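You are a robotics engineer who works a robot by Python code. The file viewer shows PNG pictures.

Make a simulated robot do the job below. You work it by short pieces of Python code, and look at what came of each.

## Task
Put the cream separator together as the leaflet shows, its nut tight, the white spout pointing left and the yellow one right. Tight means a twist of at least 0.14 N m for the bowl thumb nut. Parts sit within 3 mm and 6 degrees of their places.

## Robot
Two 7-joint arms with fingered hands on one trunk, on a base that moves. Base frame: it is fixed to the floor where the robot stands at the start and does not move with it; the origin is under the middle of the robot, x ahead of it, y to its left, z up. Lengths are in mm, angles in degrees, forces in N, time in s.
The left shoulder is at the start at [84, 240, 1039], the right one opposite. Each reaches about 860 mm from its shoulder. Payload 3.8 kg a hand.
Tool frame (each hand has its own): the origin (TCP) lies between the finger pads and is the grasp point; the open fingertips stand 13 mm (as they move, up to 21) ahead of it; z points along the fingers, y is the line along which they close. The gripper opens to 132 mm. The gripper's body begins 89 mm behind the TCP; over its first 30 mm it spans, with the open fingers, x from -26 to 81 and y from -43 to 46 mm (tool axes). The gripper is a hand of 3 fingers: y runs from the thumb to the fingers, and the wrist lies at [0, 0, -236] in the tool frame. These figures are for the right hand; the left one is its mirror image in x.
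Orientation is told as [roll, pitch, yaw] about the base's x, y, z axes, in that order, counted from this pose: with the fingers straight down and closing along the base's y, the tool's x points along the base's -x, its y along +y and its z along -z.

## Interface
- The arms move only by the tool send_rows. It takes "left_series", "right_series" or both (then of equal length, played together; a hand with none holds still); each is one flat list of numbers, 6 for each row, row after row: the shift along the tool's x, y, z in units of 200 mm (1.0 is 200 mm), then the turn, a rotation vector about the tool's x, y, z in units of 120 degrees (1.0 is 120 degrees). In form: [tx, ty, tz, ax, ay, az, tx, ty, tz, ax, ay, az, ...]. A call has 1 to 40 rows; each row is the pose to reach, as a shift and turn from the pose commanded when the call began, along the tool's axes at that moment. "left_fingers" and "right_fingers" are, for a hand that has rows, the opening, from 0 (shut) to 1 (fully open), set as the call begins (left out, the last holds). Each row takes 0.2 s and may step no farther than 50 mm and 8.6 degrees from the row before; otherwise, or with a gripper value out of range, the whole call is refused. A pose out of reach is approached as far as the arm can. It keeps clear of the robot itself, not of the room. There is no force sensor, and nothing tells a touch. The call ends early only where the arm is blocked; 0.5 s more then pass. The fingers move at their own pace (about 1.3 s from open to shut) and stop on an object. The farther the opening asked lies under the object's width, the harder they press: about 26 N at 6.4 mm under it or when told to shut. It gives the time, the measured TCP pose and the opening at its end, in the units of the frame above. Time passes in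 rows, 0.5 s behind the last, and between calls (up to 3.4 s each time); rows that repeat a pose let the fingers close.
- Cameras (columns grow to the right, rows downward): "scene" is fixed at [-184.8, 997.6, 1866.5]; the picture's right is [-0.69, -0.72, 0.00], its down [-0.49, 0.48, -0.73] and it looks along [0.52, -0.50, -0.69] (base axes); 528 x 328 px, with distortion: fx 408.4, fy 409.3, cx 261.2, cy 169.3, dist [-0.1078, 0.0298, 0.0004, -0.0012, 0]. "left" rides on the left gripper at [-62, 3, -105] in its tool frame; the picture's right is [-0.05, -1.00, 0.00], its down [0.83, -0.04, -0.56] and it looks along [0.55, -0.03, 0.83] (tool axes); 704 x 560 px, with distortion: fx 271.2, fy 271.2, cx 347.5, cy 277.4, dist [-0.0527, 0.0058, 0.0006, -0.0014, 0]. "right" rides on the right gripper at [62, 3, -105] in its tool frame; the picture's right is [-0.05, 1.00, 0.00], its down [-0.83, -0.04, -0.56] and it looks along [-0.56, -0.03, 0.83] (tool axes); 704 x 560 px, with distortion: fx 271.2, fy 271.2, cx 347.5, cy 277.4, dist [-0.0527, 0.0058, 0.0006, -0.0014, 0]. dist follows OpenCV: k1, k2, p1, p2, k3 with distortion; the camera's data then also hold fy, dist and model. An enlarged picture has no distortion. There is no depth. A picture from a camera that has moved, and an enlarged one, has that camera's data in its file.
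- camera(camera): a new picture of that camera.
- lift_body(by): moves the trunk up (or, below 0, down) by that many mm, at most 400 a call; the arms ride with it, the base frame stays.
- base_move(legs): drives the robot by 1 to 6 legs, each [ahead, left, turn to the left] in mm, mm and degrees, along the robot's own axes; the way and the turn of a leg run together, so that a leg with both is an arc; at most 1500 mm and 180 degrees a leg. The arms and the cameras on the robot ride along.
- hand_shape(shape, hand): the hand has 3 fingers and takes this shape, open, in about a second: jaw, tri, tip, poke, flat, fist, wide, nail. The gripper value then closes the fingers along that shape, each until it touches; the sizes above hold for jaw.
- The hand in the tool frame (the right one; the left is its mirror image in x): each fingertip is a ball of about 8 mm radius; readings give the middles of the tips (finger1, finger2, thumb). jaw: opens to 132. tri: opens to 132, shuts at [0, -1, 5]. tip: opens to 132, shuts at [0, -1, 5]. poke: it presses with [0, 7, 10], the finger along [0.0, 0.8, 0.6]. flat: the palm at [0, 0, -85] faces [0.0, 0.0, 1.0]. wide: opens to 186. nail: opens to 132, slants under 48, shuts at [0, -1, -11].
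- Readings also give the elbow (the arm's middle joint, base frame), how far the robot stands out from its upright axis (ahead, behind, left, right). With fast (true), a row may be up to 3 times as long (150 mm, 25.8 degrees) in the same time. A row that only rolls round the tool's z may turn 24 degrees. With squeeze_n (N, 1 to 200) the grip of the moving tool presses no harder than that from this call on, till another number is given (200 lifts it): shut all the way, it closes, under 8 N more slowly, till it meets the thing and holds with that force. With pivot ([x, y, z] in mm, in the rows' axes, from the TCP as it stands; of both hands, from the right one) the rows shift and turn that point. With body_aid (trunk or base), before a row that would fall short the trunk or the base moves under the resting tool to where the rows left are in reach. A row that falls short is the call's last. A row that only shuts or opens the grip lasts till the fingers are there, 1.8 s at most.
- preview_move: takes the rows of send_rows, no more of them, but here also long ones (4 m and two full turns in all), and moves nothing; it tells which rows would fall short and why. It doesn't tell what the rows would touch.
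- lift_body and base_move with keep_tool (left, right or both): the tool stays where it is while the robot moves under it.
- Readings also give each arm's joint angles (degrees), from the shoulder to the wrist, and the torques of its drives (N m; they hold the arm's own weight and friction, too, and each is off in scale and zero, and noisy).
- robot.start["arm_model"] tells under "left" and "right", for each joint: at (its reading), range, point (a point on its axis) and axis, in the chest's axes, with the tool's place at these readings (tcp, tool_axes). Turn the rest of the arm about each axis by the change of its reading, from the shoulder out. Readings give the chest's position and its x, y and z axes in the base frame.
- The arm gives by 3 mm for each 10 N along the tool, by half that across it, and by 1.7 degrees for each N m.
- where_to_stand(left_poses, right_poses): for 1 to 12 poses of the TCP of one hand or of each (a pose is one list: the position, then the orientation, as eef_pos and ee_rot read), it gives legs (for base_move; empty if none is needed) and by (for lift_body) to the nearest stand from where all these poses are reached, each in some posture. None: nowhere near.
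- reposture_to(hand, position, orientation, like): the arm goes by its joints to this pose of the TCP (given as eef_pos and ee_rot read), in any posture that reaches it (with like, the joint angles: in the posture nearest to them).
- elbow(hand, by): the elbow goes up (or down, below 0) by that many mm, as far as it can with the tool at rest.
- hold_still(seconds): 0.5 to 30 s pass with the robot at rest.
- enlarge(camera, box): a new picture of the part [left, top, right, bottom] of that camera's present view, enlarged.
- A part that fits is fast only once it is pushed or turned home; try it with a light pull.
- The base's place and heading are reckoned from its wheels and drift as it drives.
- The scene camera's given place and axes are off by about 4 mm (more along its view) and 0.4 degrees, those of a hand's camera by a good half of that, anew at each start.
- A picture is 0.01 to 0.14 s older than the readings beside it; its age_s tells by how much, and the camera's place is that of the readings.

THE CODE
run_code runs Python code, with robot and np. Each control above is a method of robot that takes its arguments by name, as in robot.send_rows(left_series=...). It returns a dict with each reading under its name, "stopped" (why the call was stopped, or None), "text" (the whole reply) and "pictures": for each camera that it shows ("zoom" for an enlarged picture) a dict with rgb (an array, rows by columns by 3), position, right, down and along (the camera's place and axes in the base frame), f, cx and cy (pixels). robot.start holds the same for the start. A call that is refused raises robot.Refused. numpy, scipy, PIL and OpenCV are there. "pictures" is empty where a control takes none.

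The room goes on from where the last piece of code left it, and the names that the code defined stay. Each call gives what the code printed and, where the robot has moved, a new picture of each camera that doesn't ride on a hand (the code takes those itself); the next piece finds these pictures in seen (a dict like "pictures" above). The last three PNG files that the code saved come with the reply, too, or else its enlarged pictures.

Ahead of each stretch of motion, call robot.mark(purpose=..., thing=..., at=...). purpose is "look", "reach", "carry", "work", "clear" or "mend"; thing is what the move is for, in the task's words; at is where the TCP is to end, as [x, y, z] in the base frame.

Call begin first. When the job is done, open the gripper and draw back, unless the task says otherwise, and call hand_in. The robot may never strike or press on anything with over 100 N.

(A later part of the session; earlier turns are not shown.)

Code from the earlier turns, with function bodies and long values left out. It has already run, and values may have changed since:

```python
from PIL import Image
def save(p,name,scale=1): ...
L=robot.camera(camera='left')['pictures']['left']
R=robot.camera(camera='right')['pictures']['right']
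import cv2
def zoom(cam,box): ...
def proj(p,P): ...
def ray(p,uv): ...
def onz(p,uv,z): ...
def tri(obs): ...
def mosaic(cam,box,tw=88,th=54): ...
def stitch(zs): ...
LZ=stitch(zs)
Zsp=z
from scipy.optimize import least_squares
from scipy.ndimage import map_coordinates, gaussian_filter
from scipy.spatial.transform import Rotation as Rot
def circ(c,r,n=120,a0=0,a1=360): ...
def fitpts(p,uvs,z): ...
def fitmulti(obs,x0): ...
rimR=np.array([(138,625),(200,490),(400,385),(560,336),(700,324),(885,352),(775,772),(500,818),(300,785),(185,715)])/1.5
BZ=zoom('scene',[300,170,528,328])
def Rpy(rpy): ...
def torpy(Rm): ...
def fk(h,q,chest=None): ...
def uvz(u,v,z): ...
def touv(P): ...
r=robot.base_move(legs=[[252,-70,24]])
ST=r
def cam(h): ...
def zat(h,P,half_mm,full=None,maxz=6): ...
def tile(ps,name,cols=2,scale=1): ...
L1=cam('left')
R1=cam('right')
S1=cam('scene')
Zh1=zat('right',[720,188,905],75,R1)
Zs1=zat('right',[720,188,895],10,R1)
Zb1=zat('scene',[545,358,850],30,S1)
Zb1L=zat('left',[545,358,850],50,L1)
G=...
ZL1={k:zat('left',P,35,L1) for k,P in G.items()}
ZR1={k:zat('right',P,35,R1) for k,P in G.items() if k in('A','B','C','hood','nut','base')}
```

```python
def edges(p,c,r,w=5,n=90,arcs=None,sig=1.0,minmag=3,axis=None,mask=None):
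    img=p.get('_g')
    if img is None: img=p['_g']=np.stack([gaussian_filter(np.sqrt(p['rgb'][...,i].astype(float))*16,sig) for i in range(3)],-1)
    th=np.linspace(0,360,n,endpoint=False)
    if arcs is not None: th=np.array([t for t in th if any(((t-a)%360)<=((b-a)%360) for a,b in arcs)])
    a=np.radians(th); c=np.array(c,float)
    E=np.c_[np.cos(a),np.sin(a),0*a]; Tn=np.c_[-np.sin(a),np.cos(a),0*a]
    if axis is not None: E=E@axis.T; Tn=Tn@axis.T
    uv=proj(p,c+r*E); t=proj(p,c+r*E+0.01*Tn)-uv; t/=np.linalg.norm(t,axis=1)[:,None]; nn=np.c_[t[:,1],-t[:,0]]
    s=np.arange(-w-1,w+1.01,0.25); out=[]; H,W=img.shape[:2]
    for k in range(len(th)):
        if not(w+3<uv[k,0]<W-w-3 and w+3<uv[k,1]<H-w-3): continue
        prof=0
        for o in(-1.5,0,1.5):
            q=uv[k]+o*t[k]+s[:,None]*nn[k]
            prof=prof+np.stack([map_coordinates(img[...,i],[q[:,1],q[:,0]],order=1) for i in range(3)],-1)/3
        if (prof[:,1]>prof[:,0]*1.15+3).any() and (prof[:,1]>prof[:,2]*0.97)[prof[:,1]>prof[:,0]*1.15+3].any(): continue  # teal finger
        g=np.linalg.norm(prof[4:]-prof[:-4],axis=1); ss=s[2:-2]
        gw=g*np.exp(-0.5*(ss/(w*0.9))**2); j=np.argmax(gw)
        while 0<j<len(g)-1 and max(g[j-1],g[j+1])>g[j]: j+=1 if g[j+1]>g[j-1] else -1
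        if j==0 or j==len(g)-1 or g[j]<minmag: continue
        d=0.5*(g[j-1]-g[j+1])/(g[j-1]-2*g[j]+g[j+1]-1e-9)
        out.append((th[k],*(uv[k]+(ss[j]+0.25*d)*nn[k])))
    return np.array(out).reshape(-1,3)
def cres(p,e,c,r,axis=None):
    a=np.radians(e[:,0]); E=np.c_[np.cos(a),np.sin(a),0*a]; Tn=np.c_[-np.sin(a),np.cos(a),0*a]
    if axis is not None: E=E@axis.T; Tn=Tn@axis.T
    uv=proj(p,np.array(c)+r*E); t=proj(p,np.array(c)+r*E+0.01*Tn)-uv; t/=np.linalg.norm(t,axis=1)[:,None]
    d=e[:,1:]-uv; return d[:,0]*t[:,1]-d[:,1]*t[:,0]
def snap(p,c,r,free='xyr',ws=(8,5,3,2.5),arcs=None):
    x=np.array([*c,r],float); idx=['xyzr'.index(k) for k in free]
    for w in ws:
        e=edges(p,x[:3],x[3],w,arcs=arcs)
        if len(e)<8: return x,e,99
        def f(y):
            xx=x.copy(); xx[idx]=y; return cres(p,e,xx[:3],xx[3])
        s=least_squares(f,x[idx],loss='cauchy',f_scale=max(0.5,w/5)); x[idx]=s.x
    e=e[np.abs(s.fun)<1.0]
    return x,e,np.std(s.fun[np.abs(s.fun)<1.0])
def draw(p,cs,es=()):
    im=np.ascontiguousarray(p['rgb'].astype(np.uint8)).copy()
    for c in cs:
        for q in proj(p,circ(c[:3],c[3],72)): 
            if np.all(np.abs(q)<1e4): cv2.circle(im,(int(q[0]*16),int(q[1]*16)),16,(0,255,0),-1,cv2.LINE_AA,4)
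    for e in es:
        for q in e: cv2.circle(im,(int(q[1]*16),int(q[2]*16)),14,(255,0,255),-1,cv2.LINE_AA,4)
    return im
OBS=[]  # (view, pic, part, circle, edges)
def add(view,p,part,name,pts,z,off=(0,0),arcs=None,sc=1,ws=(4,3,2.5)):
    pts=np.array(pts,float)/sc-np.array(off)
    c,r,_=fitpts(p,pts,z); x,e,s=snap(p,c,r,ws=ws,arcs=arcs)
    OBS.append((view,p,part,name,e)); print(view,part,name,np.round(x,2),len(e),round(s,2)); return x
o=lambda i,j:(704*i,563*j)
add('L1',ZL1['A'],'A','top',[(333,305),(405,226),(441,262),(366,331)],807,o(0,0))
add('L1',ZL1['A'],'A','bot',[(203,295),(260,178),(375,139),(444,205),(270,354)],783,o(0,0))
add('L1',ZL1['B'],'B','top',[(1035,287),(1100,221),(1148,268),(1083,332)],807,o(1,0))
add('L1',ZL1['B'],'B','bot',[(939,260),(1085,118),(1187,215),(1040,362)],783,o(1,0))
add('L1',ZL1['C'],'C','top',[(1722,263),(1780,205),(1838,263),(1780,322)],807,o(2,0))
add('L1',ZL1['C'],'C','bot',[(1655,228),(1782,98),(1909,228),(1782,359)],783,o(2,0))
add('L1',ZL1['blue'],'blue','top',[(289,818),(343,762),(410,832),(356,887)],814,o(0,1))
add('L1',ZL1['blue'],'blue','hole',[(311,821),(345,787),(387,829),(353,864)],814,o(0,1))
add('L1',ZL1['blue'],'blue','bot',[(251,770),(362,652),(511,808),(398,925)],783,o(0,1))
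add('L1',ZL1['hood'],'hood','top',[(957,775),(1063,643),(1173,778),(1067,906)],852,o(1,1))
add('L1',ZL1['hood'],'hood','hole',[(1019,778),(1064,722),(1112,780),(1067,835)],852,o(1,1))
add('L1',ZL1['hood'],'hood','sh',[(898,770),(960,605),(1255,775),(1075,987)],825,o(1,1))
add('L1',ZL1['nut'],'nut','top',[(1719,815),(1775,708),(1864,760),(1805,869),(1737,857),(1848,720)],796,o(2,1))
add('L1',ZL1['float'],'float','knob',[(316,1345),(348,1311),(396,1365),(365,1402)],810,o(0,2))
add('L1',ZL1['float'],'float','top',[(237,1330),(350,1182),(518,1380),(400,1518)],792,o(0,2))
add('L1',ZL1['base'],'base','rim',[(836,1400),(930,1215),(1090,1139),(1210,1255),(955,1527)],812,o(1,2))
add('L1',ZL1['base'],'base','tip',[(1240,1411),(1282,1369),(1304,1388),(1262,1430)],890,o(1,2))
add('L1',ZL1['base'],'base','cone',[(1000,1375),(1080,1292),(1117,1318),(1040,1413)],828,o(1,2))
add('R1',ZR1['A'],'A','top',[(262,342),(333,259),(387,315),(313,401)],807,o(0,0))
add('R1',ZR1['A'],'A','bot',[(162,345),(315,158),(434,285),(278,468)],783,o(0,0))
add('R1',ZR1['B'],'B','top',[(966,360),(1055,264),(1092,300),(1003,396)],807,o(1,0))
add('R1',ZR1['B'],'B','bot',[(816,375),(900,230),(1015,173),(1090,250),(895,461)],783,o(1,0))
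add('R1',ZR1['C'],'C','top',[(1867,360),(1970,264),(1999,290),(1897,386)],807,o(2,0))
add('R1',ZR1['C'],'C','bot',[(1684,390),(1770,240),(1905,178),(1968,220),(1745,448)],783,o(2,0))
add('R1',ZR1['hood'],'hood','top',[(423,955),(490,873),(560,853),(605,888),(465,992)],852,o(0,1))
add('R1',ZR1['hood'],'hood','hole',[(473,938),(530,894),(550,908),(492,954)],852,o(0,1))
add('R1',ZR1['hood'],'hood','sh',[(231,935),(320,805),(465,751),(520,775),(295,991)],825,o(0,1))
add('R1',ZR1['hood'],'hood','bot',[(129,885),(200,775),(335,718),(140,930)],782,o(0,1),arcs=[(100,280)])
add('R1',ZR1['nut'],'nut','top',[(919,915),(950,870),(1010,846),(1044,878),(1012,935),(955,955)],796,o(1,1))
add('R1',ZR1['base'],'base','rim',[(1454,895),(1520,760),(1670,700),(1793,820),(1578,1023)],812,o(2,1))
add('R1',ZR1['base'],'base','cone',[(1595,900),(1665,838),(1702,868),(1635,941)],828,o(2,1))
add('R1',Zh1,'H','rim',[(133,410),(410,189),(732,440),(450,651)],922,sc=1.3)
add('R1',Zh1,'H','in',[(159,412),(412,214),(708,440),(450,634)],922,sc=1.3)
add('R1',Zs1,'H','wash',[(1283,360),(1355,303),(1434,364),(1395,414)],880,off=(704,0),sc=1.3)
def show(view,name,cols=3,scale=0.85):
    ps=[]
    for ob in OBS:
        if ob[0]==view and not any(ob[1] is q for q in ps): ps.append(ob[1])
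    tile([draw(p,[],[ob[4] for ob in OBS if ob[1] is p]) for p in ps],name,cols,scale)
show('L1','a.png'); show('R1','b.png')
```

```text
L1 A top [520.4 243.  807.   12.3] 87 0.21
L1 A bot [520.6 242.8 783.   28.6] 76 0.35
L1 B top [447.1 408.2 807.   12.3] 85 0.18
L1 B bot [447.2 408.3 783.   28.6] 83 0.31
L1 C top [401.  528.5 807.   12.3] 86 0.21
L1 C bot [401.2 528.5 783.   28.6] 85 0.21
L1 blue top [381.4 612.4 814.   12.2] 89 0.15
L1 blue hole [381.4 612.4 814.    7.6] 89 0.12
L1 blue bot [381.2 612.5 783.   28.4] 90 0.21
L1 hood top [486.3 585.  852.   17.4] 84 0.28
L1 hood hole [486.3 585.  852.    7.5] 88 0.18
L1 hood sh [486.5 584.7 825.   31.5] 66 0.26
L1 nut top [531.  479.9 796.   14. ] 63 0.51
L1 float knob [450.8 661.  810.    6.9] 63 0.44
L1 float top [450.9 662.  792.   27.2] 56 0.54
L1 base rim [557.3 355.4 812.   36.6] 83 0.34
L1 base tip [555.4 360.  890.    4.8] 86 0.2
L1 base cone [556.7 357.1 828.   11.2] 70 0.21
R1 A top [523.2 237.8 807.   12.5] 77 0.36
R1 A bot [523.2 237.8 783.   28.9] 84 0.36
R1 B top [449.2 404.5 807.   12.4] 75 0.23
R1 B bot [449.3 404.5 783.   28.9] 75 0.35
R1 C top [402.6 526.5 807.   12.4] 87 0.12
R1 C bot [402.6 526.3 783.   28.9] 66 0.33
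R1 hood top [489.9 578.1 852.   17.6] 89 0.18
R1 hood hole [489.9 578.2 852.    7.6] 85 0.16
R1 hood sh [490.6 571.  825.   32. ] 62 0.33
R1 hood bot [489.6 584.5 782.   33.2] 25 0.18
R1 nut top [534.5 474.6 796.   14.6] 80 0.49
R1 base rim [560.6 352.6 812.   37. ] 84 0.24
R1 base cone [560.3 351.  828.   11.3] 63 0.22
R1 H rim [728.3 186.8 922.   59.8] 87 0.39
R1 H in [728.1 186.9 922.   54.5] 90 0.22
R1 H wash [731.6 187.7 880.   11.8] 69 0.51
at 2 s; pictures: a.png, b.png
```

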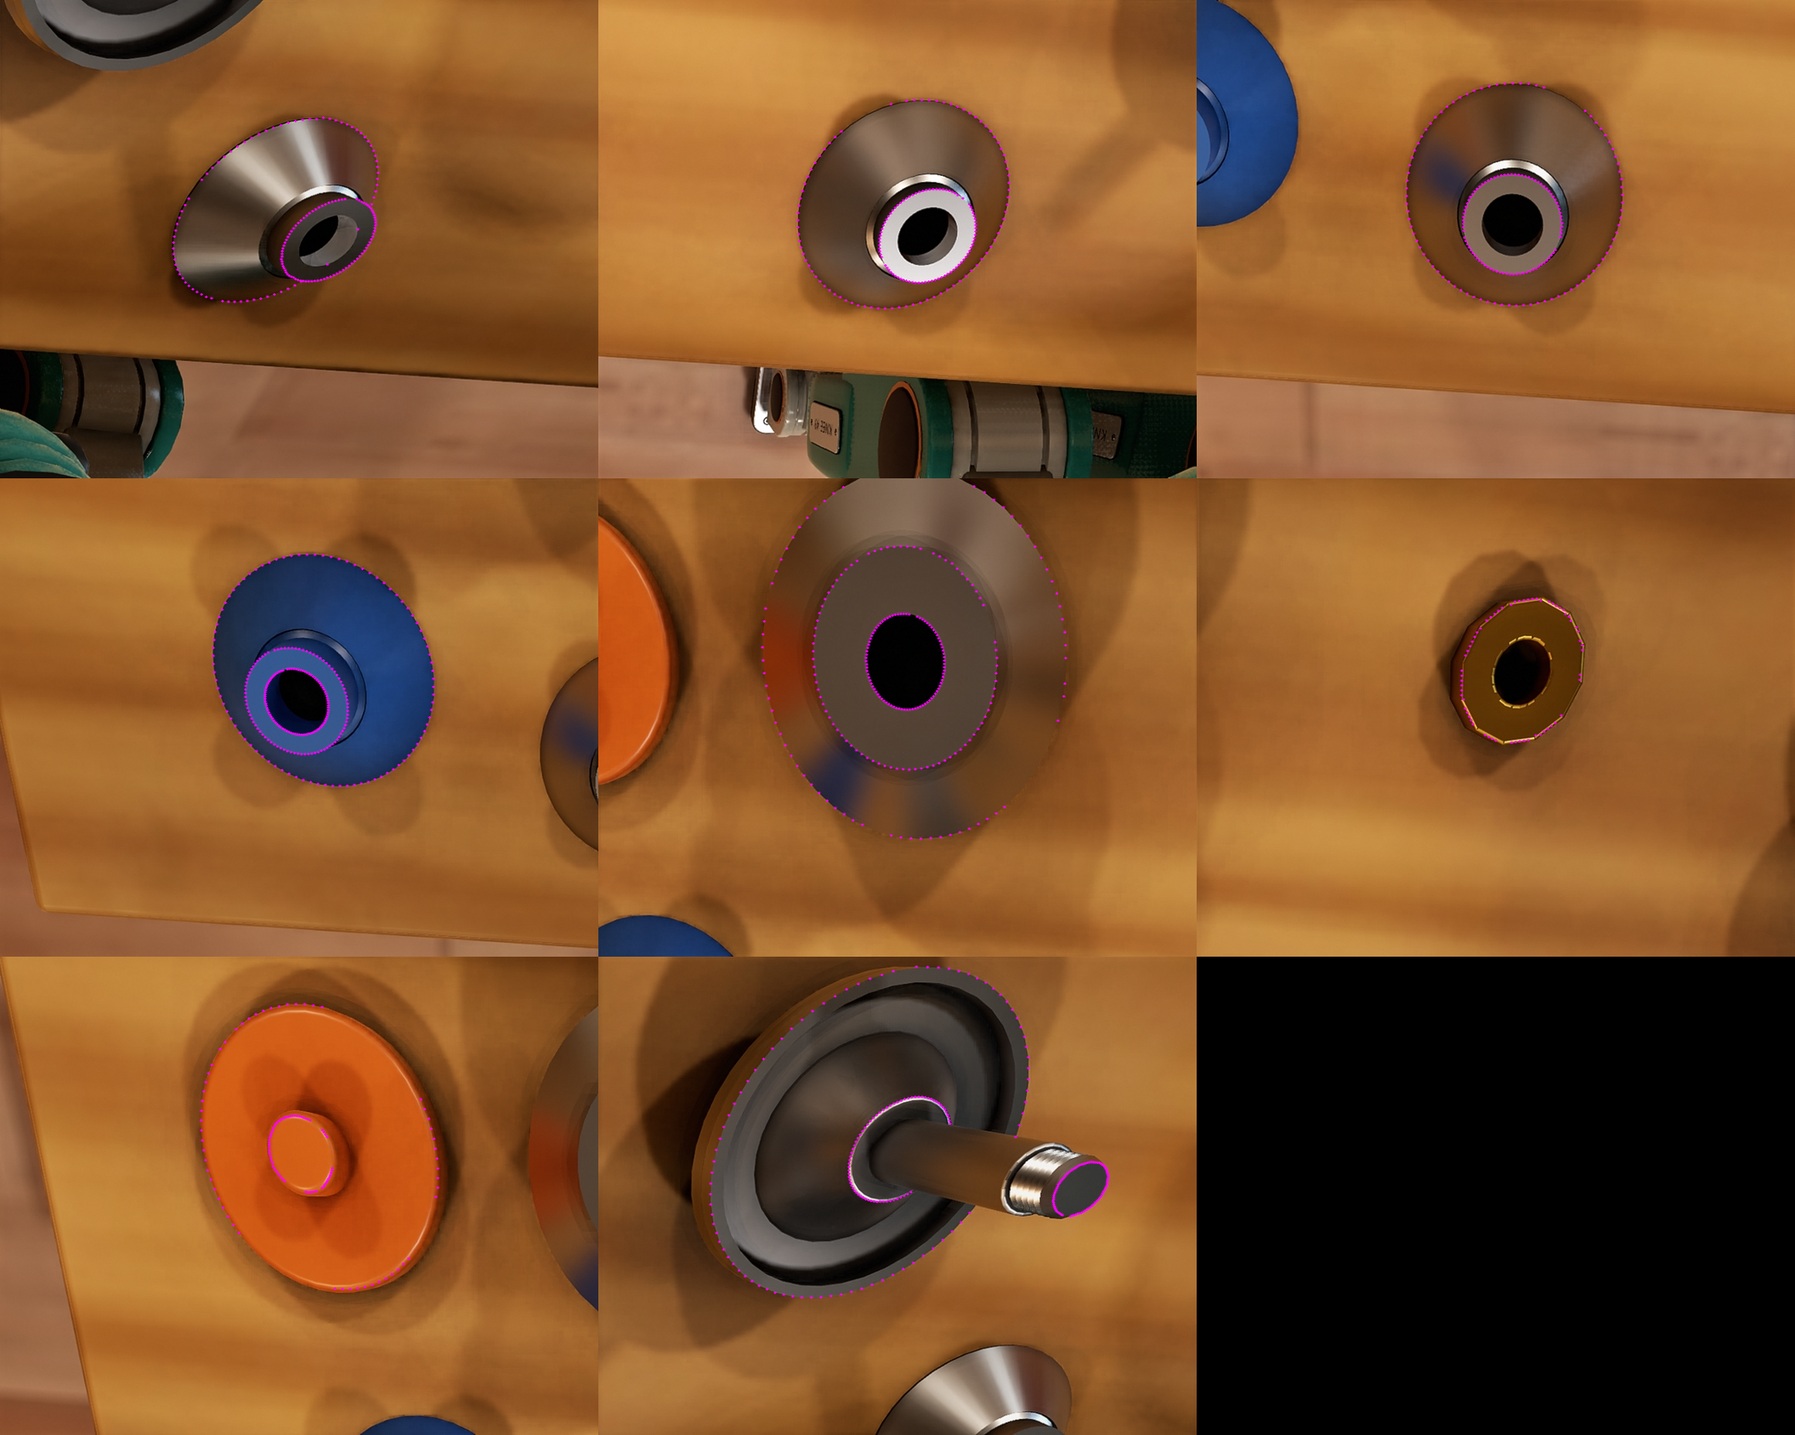

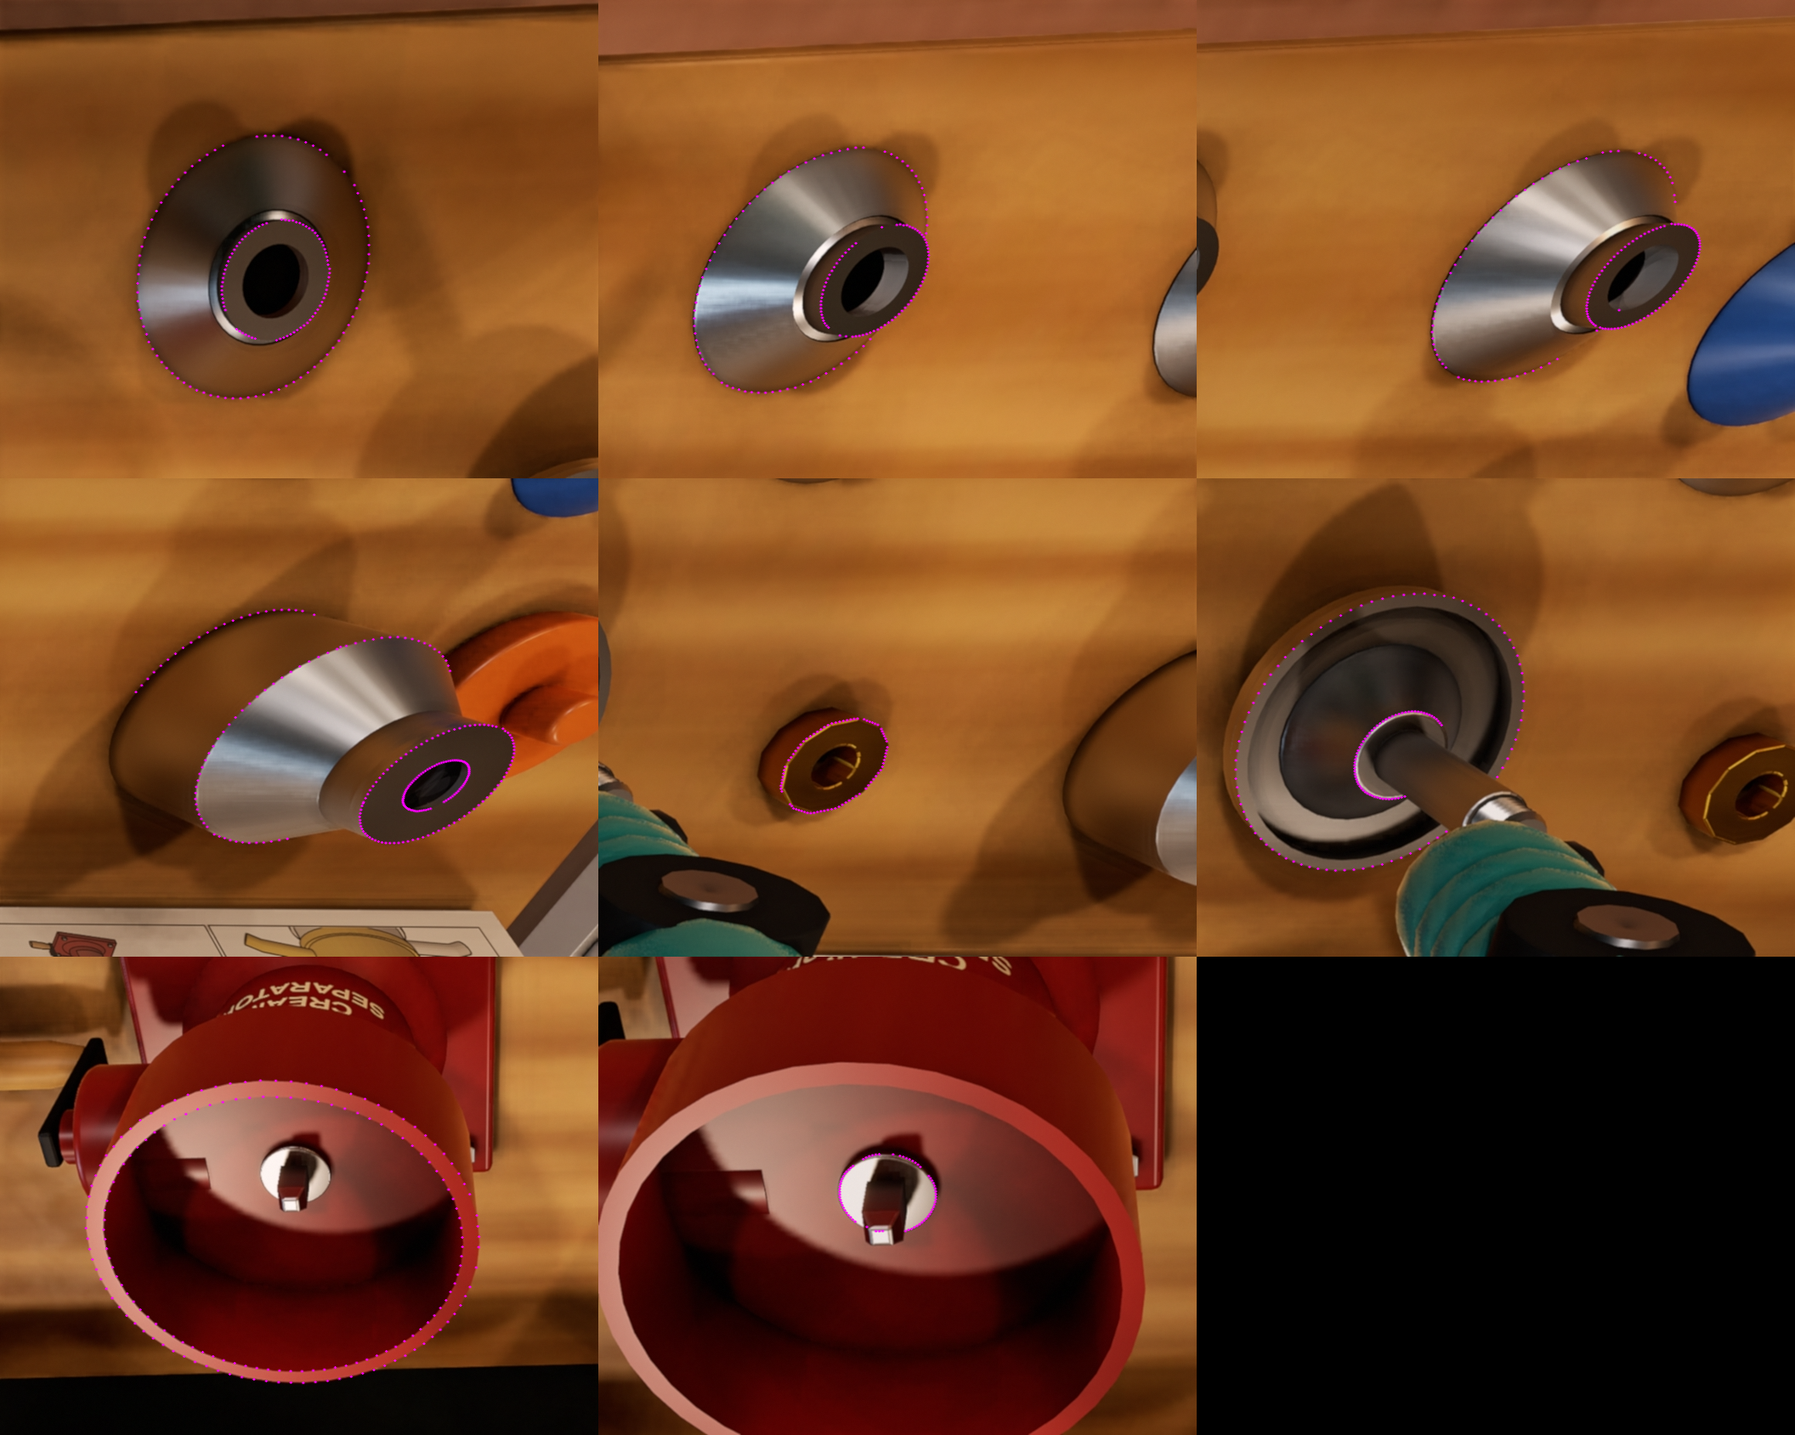

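```python
add('L0',LZ,'A','top',[(1597,200),(1655,116),(1693,150),(1632,238)],807)
add('L0',LZ,'A','bot',[(1490,235),(1545,105),(1635,58),(1699,140),(1555,320)],783)
add('L0',LZ,'B','top',[(979,463),(1018,413),(1057,459),(1017,509)],807)
add('L0',LZ,'B','bot',[(929,465),(1018,353),(1099,448),(1012,557)],783)
add('L0',LZ,'C','top',[(613,600),(645,564),(687,608),(655,644)],807)
add('L0',LZ,'C','bot',[(587,575),(658,502),(748,598),(683,678)],783)
add('L0',LZ,'blue','top',[(367,645),(398,614),(446,664),(417,696)],814)
add('L0',LZ,'blue','bot',[(363,615),(420,554),(525,655),(472,721)],783)
add('L0',LZ,'hood','top',[(258,205),(312,140),(414,262),(365,331)],852)
add('L0',LZ,'hood','hole',[(303,228),(328,197),(367,247),(345,278)],852)
add('R0',Zsp,'H','rim',rimR,922)
DIM={}; XY={}
TYPE={'A':'disc','B':'disc','C':'disc'}
for k,v in {'disc.top':(807,12.3),'disc.bot':(783,28.6),'blue.top':(814,12.3),'blue.hole':(814,7.6),'blue.bot':(783,28.6),'hood.top':(852,17.5),'hood.hole':(852,7.5),'hood.sh':(820,31.7),'hood.bot':(782,32),'nut.top':(796,14.3),'float.knob':(810,7),'float.top':(792,27),'base.rim':(812,36.7),'base.tip':(888,4.8),'base.cone':(828,11.2),'H.rim':(922,60),'H.in':(922,54.5),'H.wash':(884,12)}.items(): DIM[k]=np.array(v,float)
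XY={'A':[521,241],'B':[448,407],'C':[401,528],'blue':[381,612],'hood':[487,583],'nut':[532,478],'float':[451,661],'base':[558,355],'H':[728,187]}
XY={k:np.array(v,float) for k,v in XY.items()}
MOUNT={'L':np.zeros(6),'R':np.zeros(6),'S':np.zeros(6)}; VIEW={}; ODO={0:np.zeros(3)}
EPOCH={'L0':0,'R0':0}
def corr(p,view,mount=None,vw=None,odo=None):
    m=(MOUNT[view[0]] if mount is None else mount)+(VIEW.get(view,np.zeros(6)) if vw is None else vw)
    A=np.c_[p['right'],p['down'],p['along']]; u_,_,vt=np.linalg.svd(A); A=u_@vt
    pos=p['position']+A@m[:3]; A=A@Rot.from_rotvec(np.radians(m[3:])).as_matrix()
    if view in EPOCH:
        od=ODO[EPOCH[view]] if odo is None else odo
        Rz=Rot.from_euler('z',od[2],degrees=True).as_matrix(); c0=np.array([260,-15,0.])
        pos=Rz@(pos-c0)+c0+np.array([od[0],od[1],0]); A=Rz@A
    q={k:v for k,v in p.items()}; q.update(position=pos,right=A[:,0],down=A[:,1],along=A[:,2]); return q
def key(part,name): return TYPE.get(part,part)+'.'+name
def bundle(verbose=True,st=0.7,sr=0.1):
    views=sorted({ob[0] for ob in OBS}); blocks=[]
    for v in views: VIEW.setdefault(v,np.zeros(6))
    usedk=sorted({key(ob[2],ob[3]) for ob in OBS}); usedp=sorted({ob[2] for ob in OBS})
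    blocks=[(MOUNT,'L'),(MOUNT,'R')]+[(VIEW,v) for v in views]+[(ODO,k) for k in ODO]+[(DIM,k) for k in usedk]+[(XY,k) for k in usedp]
    x0=np.concatenate([d[k] for d,k in blocks]); sl={}; i=0
    for d,k in blocks: sl[(id(d),k)]=slice(i,i+len(d[k])); i+=len(d[k])
    def setx(x):
        for d,k in blocks: d[k]=x[sl[(id(d),k)]].copy()
    def one(ob):
        v,p,part,name,e=ob; z,r=DIM[key(part,name)]
        return cres(corr(p,v),e,[*XY[part],z],r)
    def pri():
        o=[MOUNT[c]/np.array([2,2,2,.2,.2,.2]) for c in 'LR']+[VIEW[v]/np.array([st]*3+[sr]*3) for v in views]+[ODO[k]/np.array([10,10,1.]) for k in ODO]
        return np.concatenate(o)
    x=x0.copy()
    for it in range(8):
        setx(x); rs=[one(ob) for ob in OBS]; Js=[]; rr=[]
        for ob,r0 in zip(OBS,rs):
            v,p,part,name,e=ob; J=np.zeros((len(r0),len(x)))
            bl=[(MOUNT,v[0]),(VIEW,v),(DIM,key(part,name)),(XY,part)]+([(ODO,EPOCH[v])] if v in EPOCH else [])
            for d,k in bl:
                for j in range(len(d[k])):
                    d[k][j]+=1e-3; J[:,sl[(id(d),k)].start+j]=(one(ob)-r0)/1e-3; d[k][j]-=1e-3
            w=np.sqrt(12/len(r0))/0.4*(0.3 if TYPE.get(part,part) in('nut','float') else 1)/np.sqrt(1+(r0/(1.0 if it>2 else 30))**2)
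            Js.append(J*w[:,None]); rr.append(r0*w)
        p0=pri(); Jp=np.zeros((len(p0),len(x))); 
        for j in range(len(p0)):
            xx=x.copy(); xx[j]+=1; setx(xx); Jp[:,j]=pri()-p0
        J=np.vstack(Js+[Jp,np.eye(len(x))/50]); r=np.concatenate(rr+[p0,(x-x0)/50])
        x=x-np.linalg.lstsq(J,r,rcond=None)[0]
    setx(x); C=np.sqrt(np.diag(np.linalg.inv(J.T@J)))
    if verbose:
        for d,k in blocks:
            if verbose==1 or d is MOUNT or d is XY or d is DIM: print(k,np.round(d[k],2).tolist(),'+-',np.round(C[sl[(id(d),k)]],2).tolist())
        print('bad',[(ob[0],ob[2],ob[3],round(float(np.sqrt(np.mean(one(ob)**2))),2)) for ob in OBS if np.sqrt(np.mean(one(ob)**2))>0.7])
bundle()
```

```text
L0 A top [513.6 245.3 807.   12.3] 81 0.19
L0 A bot [513.6 245.4 783.   28.8] 90 0.44
L0 B top [439.2 409.8 807.   12.6] 62 0.5
L0 B bot [439.6 410.  783.   28.6] 90 0.21
L0 C top [392.8 530.1 807.   12.3] 65 0.33
L0 C bot [393.  530.  783.   28.6] 90 0.19
L0 blue top [372.8 613.4 814.   12.2] 82 0.19
L0 blue bot [372.7 613.9 783.   28.5] 81 0.21
L0 hood top [477.6 585.1 852.   17.4] 87 0.18
L0 hood hole [477.6 585.1 852.    7.5] 76 0.17
R0 H rim [720.4 188.8 922.   59.7] 61 0.31
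L [0.74, -0.38, -2.3, -0.2, -0.13, -0.1] +- [1.91, 1.56, 1.51, 0.07, 0.1, 0.13]
R [0.63, -2.17, 0.4, 0.06, 0.02, -0.1] +- [1.95, 1.54, 1.5, 0.07, 0.1, 0.13]
L0 [0.13, -0.09, -0.0, -0.01, 0.04, 0.03] +- [0.65, 0.63, 0.56, 0.07, 0.08, 0.09]
L1 [-0.04, 0.04, -0.28, -0.04, -0.07, -0.06] +- [0.65, 0.63, 0.56, 0.07, 0.08, 0.09]
R0 [0.11, 0.16, -0.36, 0.0, 0.02, -0.01] +- [0.66, 0.66, 0.63, 0.07, 0.08, 0.09]
R1 [-0.03, -0.43, 0.41, 0.01, -0.01, -0.01] +- [0.66, 0.65, 0.62, 0.07, 0.08, 0.08]
0 [4.73, -2.89, -0.21] +- [1.81, 1.44, 0.13]
H.in [918.11, 54.86] +- [2.52, 0.5]
H.rim [918.31, 60.14] +- [2.52, 0.54]
H.wash [880.57, 11.74] +- [2.81, 0.11]
base.cone [821.66, 11.45] +- [2.68, 0.08]
base.rim [807.96, 37.14] +- [2.76, 0.26]
base.tip [881.38, 4.94] +- [2.34, 0.04]
blue.bot [777.18, 29.14] +- [2.95, 0.2]
blue.hole [807.97, 7.76] +- [2.77, 0.06]
blue.top [807.88, 12.55] +- [2.76, 0.09]
disc.bot [777.59, 29.14] +- [2.94, 0.2]
disc.top [801.93, 12.54] +- [2.79, 0.09]
float.knob [808.64, 7.03] +- [33.82, 0.69]
float.top [793.9, 27.25] +- [35.27, 2.67]
hood.bot [776.99, 33.21] +- [2.94, 0.24]
hood.hole [843.2, 7.73] +- [2.56, 0.05]
hood.sh [809.87, 33.14] +- [2.75, 0.23]
hood.top [843.13, 18.04] +- [2.56, 0.13]
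nut.top [788.51, 14.49] +- [2.88, 0.13]
A [520.87, 237.96] +- [1.53, 1.71]
B [446.05, 405.88] +- [1.56, 1.53]
C [398.89, 528.51] +- [1.73, 1.92]
H [727.37, 187.11] +- [2.45, 2.02]
base [558.22, 353.05] +- [1.53, 1.5]
blue [378.39, 614.39] +- [1.86, 2.33]
float [450.3, 662.9] +- [4.27, 9.68]
hood [486.21, 586.47] +- [1.61, 2.17]
nut [531.83, 478.57] +- [1.54, 1.71]
bad [('L1', 'nut', 'top', 0.78), ('L1', 'float', 'top', 1.19), ('R1', 'nut', 'top', 1.24), ('L0', 'B', 'top', 1.43)]
at 2 s; pictures: none, as the robot has not moved
```

```python
CMD={'left':[np.array([433.1,537.5,1047.4]),Rpy([0,0,24.7])],'right':[np.array([588.7,171.4,1047.0]),Rpy([0,0,24.7])]}
YAW={'left':24.7,'right':24.7}
def dense(h,wps,blend=25):
    # wps: list of (pos, rotation matrix); returns finely sampled, corner-rounded path
    Ps=[CMD[h][0]]+[np.array(w[0],float) for w in wps]; Rs=[CMD[h][1]]+[w[1] for w in wps]
    P=[Ps[0]]; Q=[Rs[0]]
    for a,b,A,B in zip(Ps,Ps[1:],Rs,Rs[1:]):
        rv=Rot.from_matrix(B@A.T).as_rotvec(); n=max(2,int(max(np.linalg.norm(b-a),np.degrees(np.linalg.norm(rv))*3)))
        for t in np.linspace(0,1,n+1)[1:]: P.append(a+(b-a)*t); Q.append(Rot.from_rotvec(rv*t).as_matrix()@A)
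    P=np.array(P); N=len(P); S=P.copy()
    for i in range(N):
        k=int(min(blend,i,N-1-i)); S[i]=P[i-k:i+k+1].mean(0)
    return S,Q
def timed(h,wps,v=42,w=7.5,blend=25,n=None,ease=True):
    P,Q=dense(h,wps,blend)
    c=[0]
    for i in range(1,len(P)):
        rv=np.degrees(Rot.from_matrix(Q[i-1].T@Q[i]).as_rotvec())
        ang=np.linalg.norm(rv)/(w if np.hypot(rv[0],rv[1])>1e-3 or np.linalg.norm(P[i]-P[i-1])>0.2 else max(w,w*2.8))
        c.append(c[-1]+max(np.linalg.norm(P[i]-P[i-1])/v,ang,1e-6))
    c=np.array(c); T=c[-1]
    if n is None: n=max(1,int(np.ceil(T+(2 if T>2 else 1) if ease else T)))
    sp=np.array([min(1,(i+1)/2.5,(n-i)/3) for i in range(n)]) if ease else np.ones(n)
    s=np.cumsum(sp)/sp.sum()*T; out=[]
    for x in s:
        j=min(np.searchsorted(c,x-1e-9),len(c)-1); j=max(j,1); f=np.clip((x-c[j-1])/(c[j]-c[j-1]),0,1)
        out.append((P[j-1]+(P[j]-P[j-1])*f,Rot.from_rotvec(Rot.from_matrix(Q[j]@Q[j-1].T).as_rotvec()*f).as_matrix()@Q[j-1]))
    return out
def series(h,poses):
    P0,R0=CMD[h]; o=[]
    for P,Rm in poses: o+=list(R0.T@(P-P0)/200)+list(np.degrees(Rot.from_matrix(R0.T@Rm).as_rotvec())/120)
    return [float(x) for x in o]
LOG=[]
def report(r,hs=('left','right')):
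    for h in hs:
        P=np.array(r[h+'_eef_pos']); dr=np.degrees(Rot.from_matrix(Rpy(r[h+'_ee_rot'])@CMD[h][1].T).as_rotvec())
        print(h,'pos',P,'rot',r[h+'_ee_rot'],'meas-cmd',P-CMD[h][0],np.round(dr,2).tolist(),'w',r[h+'_gripper_width'],'tips',r[h+'_fingertips'],'\n   q',r[h+'_joint angles'],'tq',r[h+'_joint torques'],'elbow',r[h+'_elbow'])
    print('t',r['clock'],'stopped',r['stopped'],'chest',r['chest position'])
def go(left=None,right=None,lf=None,rf=None,preview=False,quiet=False,**kw):
    global ST
    a={}; ps={'left':left,'right':right}; n=max(len(p) for p in ps.values() if p is not None)
    for h,f in (('left',lf),('right',rf)):
        if ps[h] is None and f is not None: ps[h]=[tuple(CMD[h])]
        if ps[h] is not None:
            ps[h]=list(ps[h])+[ps[h][-1]]*(n-len(ps[h])); a[h+'_series']=series(h,ps[h])
            if f is not None and not preview: a[h+'_fingers']=float(np.clip(f/132,0,1))
    if preview:
        r=robot.preview_move(**a); print(n,'rows:',r['text']); return r
    r=robot.send_rows(**a,**kw); ST=r; hs=[h for h in ps if ps[h] is not None]
    for h in hs: CMD[h]=[ps[h][-1][0].copy(),ps[h][-1][1].copy()]
    LOG.append((r['clock'],{h:(CMD[h][0].copy(),np.array(r[h+'_eef_pos'])) for h in CMD}))
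    if r['stopped']: print('STOPPED',r['text'])
    elif not quiet: report(r,hs)
    return r
Y=lambda y:Rpy([0,0,y])
bx=XY['base']
wl=[([bx[0],bx[1],965],Y(100)),([bx[0],bx[1],905],Y(100))]
wr=[(uvz(612,-220,1000),Rpy([0,-15,70])),(uvz(626,-288,875),Rpy([0,-40,101]))]
pl=timed('left',wl); pr=timed('right',wr); n=max(len(pl),len(pr)); pl=timed('left',wl,n=n); pr=timed('right',wr,n=n)
r=go(pl,pr,preview=True); print(r.keys())
for yaw in (100,24,-66):
    P,A=CMD['left']; go([([*bx,860],Y(yaw)),([*XY['H'],1060],Y(yaw)),([*XY['H'],950],Y(yaw))],preview=True)
```

```text
14 rows: every row is in reach
left fingertips at the last pose, as now bent (base frame): [[483.0, 352.0, 900.0], [488.0, 329.0, 900.0], [632.0, 366.0, 901.0]]
right fingertips at the last pose, as now bent (base frame): [[617.0, -28.0, 864.0], [613.0, -10.0, 879.0], [761.0, 9.0, 872.0]]
dict_keys(['stopped', 'text', 'every row is in reach', 'left fingertips at the last pose, as now bent (base frame)', 'right fingertips at the last pose, as now bent (base frame)', 'pictures'])
3 rows: every row is in reach
left fingertips at the last pose, as now bent (base frame): [[653.0, 187.0, 945.0], [657.0, 163.0, 945.0], [801.0, 201.0, 946.0]]
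3 rows: every row is in reach
left fingertips at the last pose, as now bent (base frame): [[708.0, 260.0, 945.0], [686.0, 250.0, 945.0], [758.0, 119.0, 946.0]]
3 rows: every row is in reach
left fingertips at the last pose, as now bent (base frame): [[800.0, 207.0, 945.0], [790.0, 229.0, 945.0], [659.0, 157.0, 946.0]]
at 2 s; pictures: scene
```

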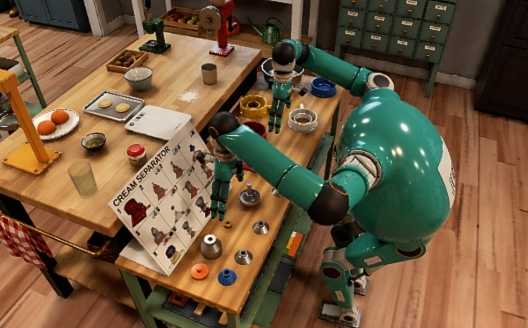

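```python
robot.mark(purpose='reach',thing='bowl base',at=[float(bx[0]),float(bx[1]),865])
r=go(pl,pr,lf=36)
L2=cam('left'); R2=cam('right'); tile([L2,R2],'a.png',scale=1.3)
```

```text
left pos [558.6 353.  904.1] rot [0.0, 0.1, 99.8] meas-cmd [ 0.4 -0.1 -0.9] [-0.1, -0.02, -0.2] w 36.8 tips [[-12.7, 26.4, 5.0], [12.5, 26.4, 4.8], [0.3, -27.1, 3.9]] 
   q [-9.8, 142.4, 45.4, 117.4, -55.8, 67.0, 39.7] tq [8.92, 1.34, 4.75, -0.92, 0.0, 0.06, -0.17] elbow [303.1, 472.0, 1244.6]
right pos [689.   -5.9 876. ] rot [-0.2, -39.9, 101.1] meas-cmd [-0.   2.6  1. ] [-0.07, -0.17, -0.03] w 131.7 tips [[11.5, 74.6, 4.7], [-11.2, 74.2, 5.4], [0.5, -74.9, 4.4]] 
   q [38.1, 81.6, 2.5, 136.7, 102.8, -66.6, -109.5] tq [6.37, 10.12, 5.42, 0.31, 0.07, 0.5, 0.11] elbow [652.4, -435.6, 983.3]
t 5.6 stopped None chest [307.2, 6.2, 1048.4]
at 6 s; pictures: scene, a.png
```

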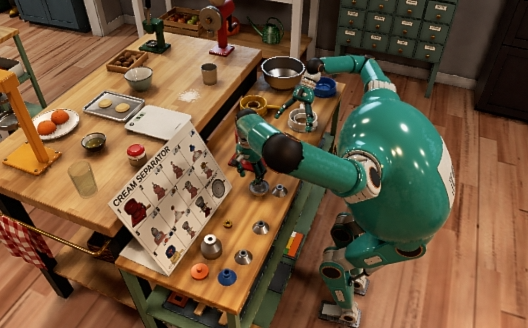

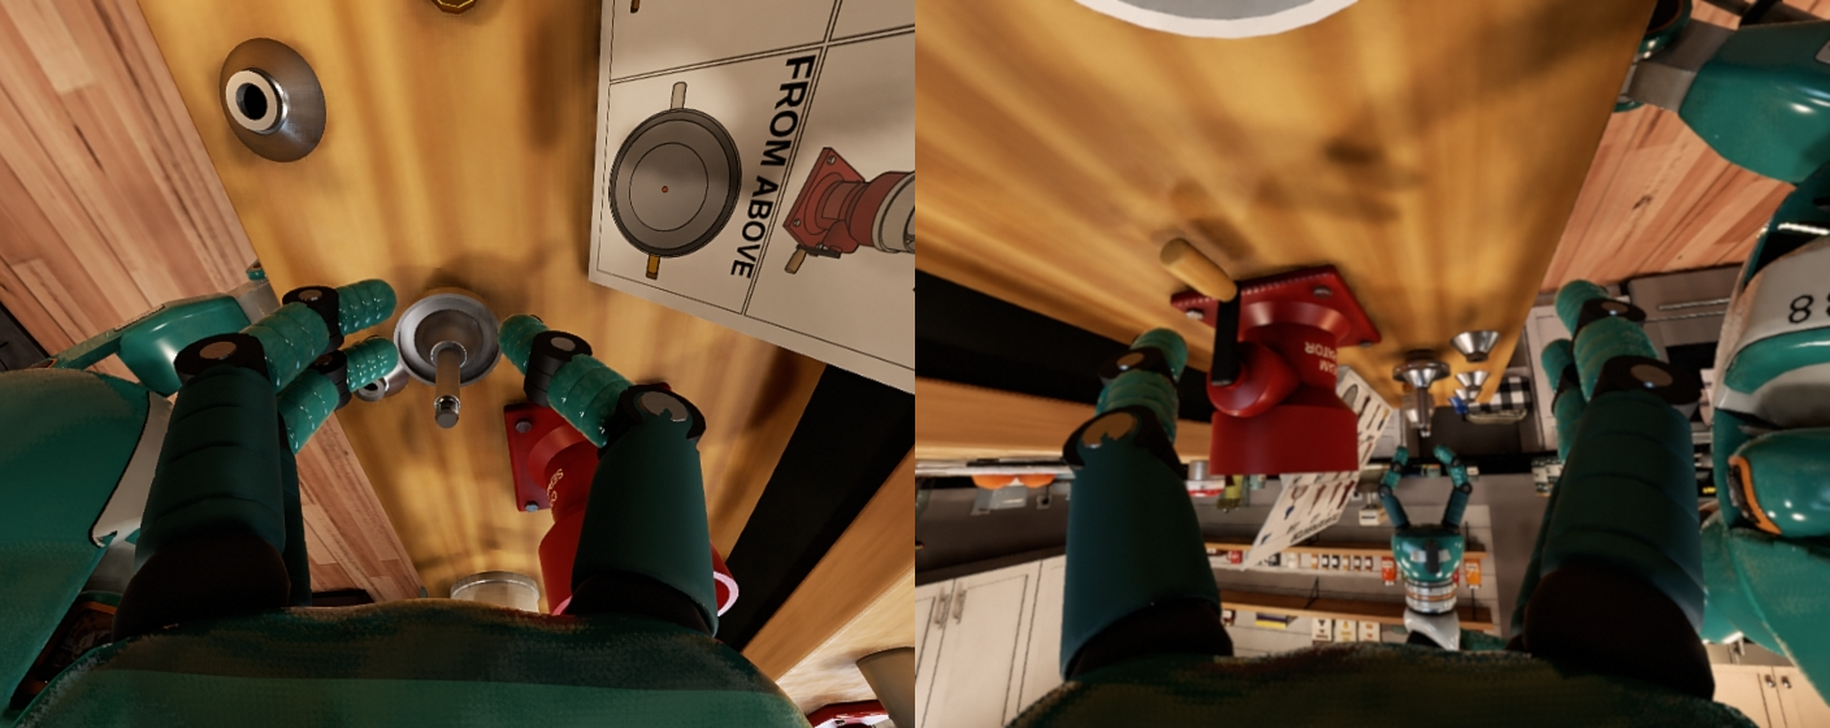

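```python
def P3(part,name): return np.array([*XY[part],DIM[key(part,name)][0]])
def auto(view,p,part,name,arcs=None,ws=(10,6,3,2.5),keep=True,free='xy'):
    z,r=DIM[key(part,name)]; q=corr(p,view)
    x,e,s=snap(q,[*XY[part],z],r,free=free,ws=ws,arcs=arcs)
    x,e,s=snap(q,x[:3],x[3],free='xyr',ws=(2.5,2.5),arcs=arcs)
    print(view,part,name,'d',np.round(x-np.array([*XY[part],z,r]),2).tolist(),len(e),round(s,2))
    if keep and len(e)>15: OBS.append((view,p,part,name,e))
    return x
def flip(p): return (p['rgb'] if isinstance(p,dict) else p)[::-1,::-1]
Z2b=zat('left',P3('base','cone'),42,L2); Z2B=zat('left',P3('B','top'),35,L2)
Z2r=zat('right',[*XY['base'],870],40,R2); Z2h=zat('right',[*XY['H'],915],65,R2); Z2a=zat('right',P3('A','top'),35,R2); Z2f=zat('right',[*XY['base'],930],40,R2)
auto('L2',Z2b,'base','rim',ws=(14,8,4,2.5)); auto('L2',Z2b,'base','tip',ws=(20,10,4,2.5)); auto('L2',Z2B,'B','bot',ws=(14,8,4,2.5)); auto('L2',Z2B,'B','top',ws=(14,8,4,2.5))
def ov(p,view,cs): return draw(corr(p,view),[[*P3(*c),DIM[key(*c)][1]] for c in cs],[ob[4] for ob in OBS if ob[1] is p])
tile([ov(Z2b,'L2',[('base','rim'),('base','tip')]),ov(Z2B,'L2',[('B','bot'),('B','top')]),flip(ov(Z2r,'R2',[('base','rim'),('base','tip')])),flip(ov(Z2h,'R2',[('H','rim')])),flip(ov(Z2a,'R2',[('A','bot'),('A','top')])),flip(Z2f)],'a.png',cols=2)
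```

```text
L2 base rim d [-3.61, -0.54, 0.0, 0.0] 4 99
L2 base tip d [1.59, -4.6, 0.0, 2.48] 14 0.45
L2 B bot d [-0.21, 1.71, 0.0, 0.04] 80 0.32
L2 B top d [-0.25, 1.69, 0.0, 0.06] 90 0.15
at 6 s; pictures: a.png
```

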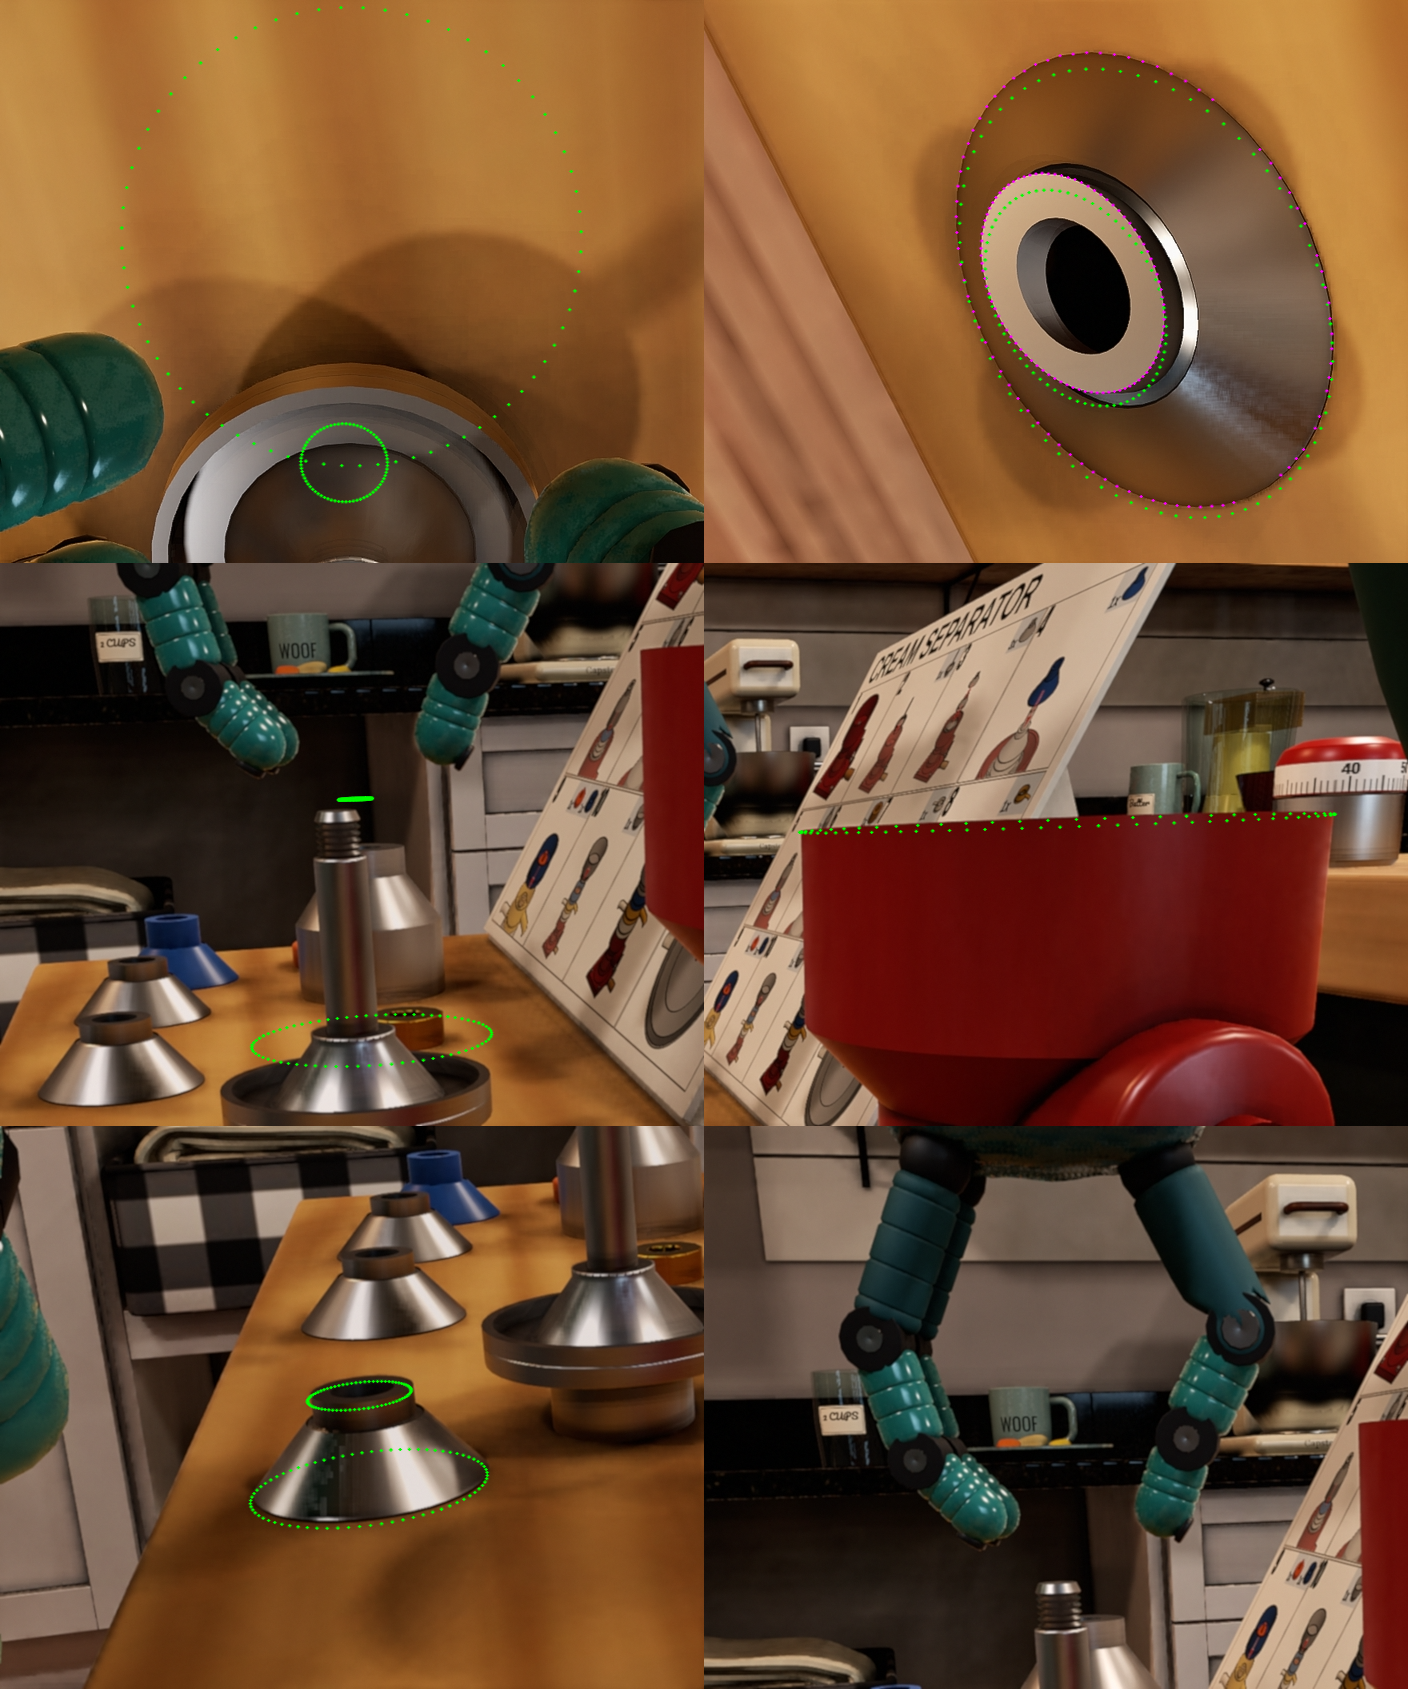

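```python
S2=cam('scene')
Zs2=zoom('scene',[180,150,330,243+0]); 
print(onz(corr(L2,'L2'),[(448/1.3,335/1.3)],808),onz(corr(L2,'L2'),[(447/1.3,417/1.3)],881))
TYPE['base2']='base'; XY['base2']=onz(corr(L2,'L2'),[(448/1.3,335/1.3)],808)[0,:2]
Z2b=zat('left',P3('base2','cone')+[0,0,15],48,L2)
auto('L2',Z2b,'base2','rim',ws=(20,10,4,2.5)); 
Z2r=zat('right',[*XY['base2'],830],40,R2)
tile([ov(Z2b,'L2',[('base2','rim'),('base2','tip')]),flip(ov(Z2r,'R2',[('base2','rim'),('base2','tip')])),np.array(Image.fromarray(S1['rgb'][50:310,170:350]).resize((390,563))),np.array(Image.fromarray(S2['rgb'][50:310,170:350]).resize((390,563)))],'a.png',scale=1.3)
```

```text
[[568.8 302.5 808. ]] [[570.5 297.3 881. ]]
L2 base2 rim d [1.56, -3.0, 0.0, -0.0] 23 0.52
at 6 s; pictures: a.png
```

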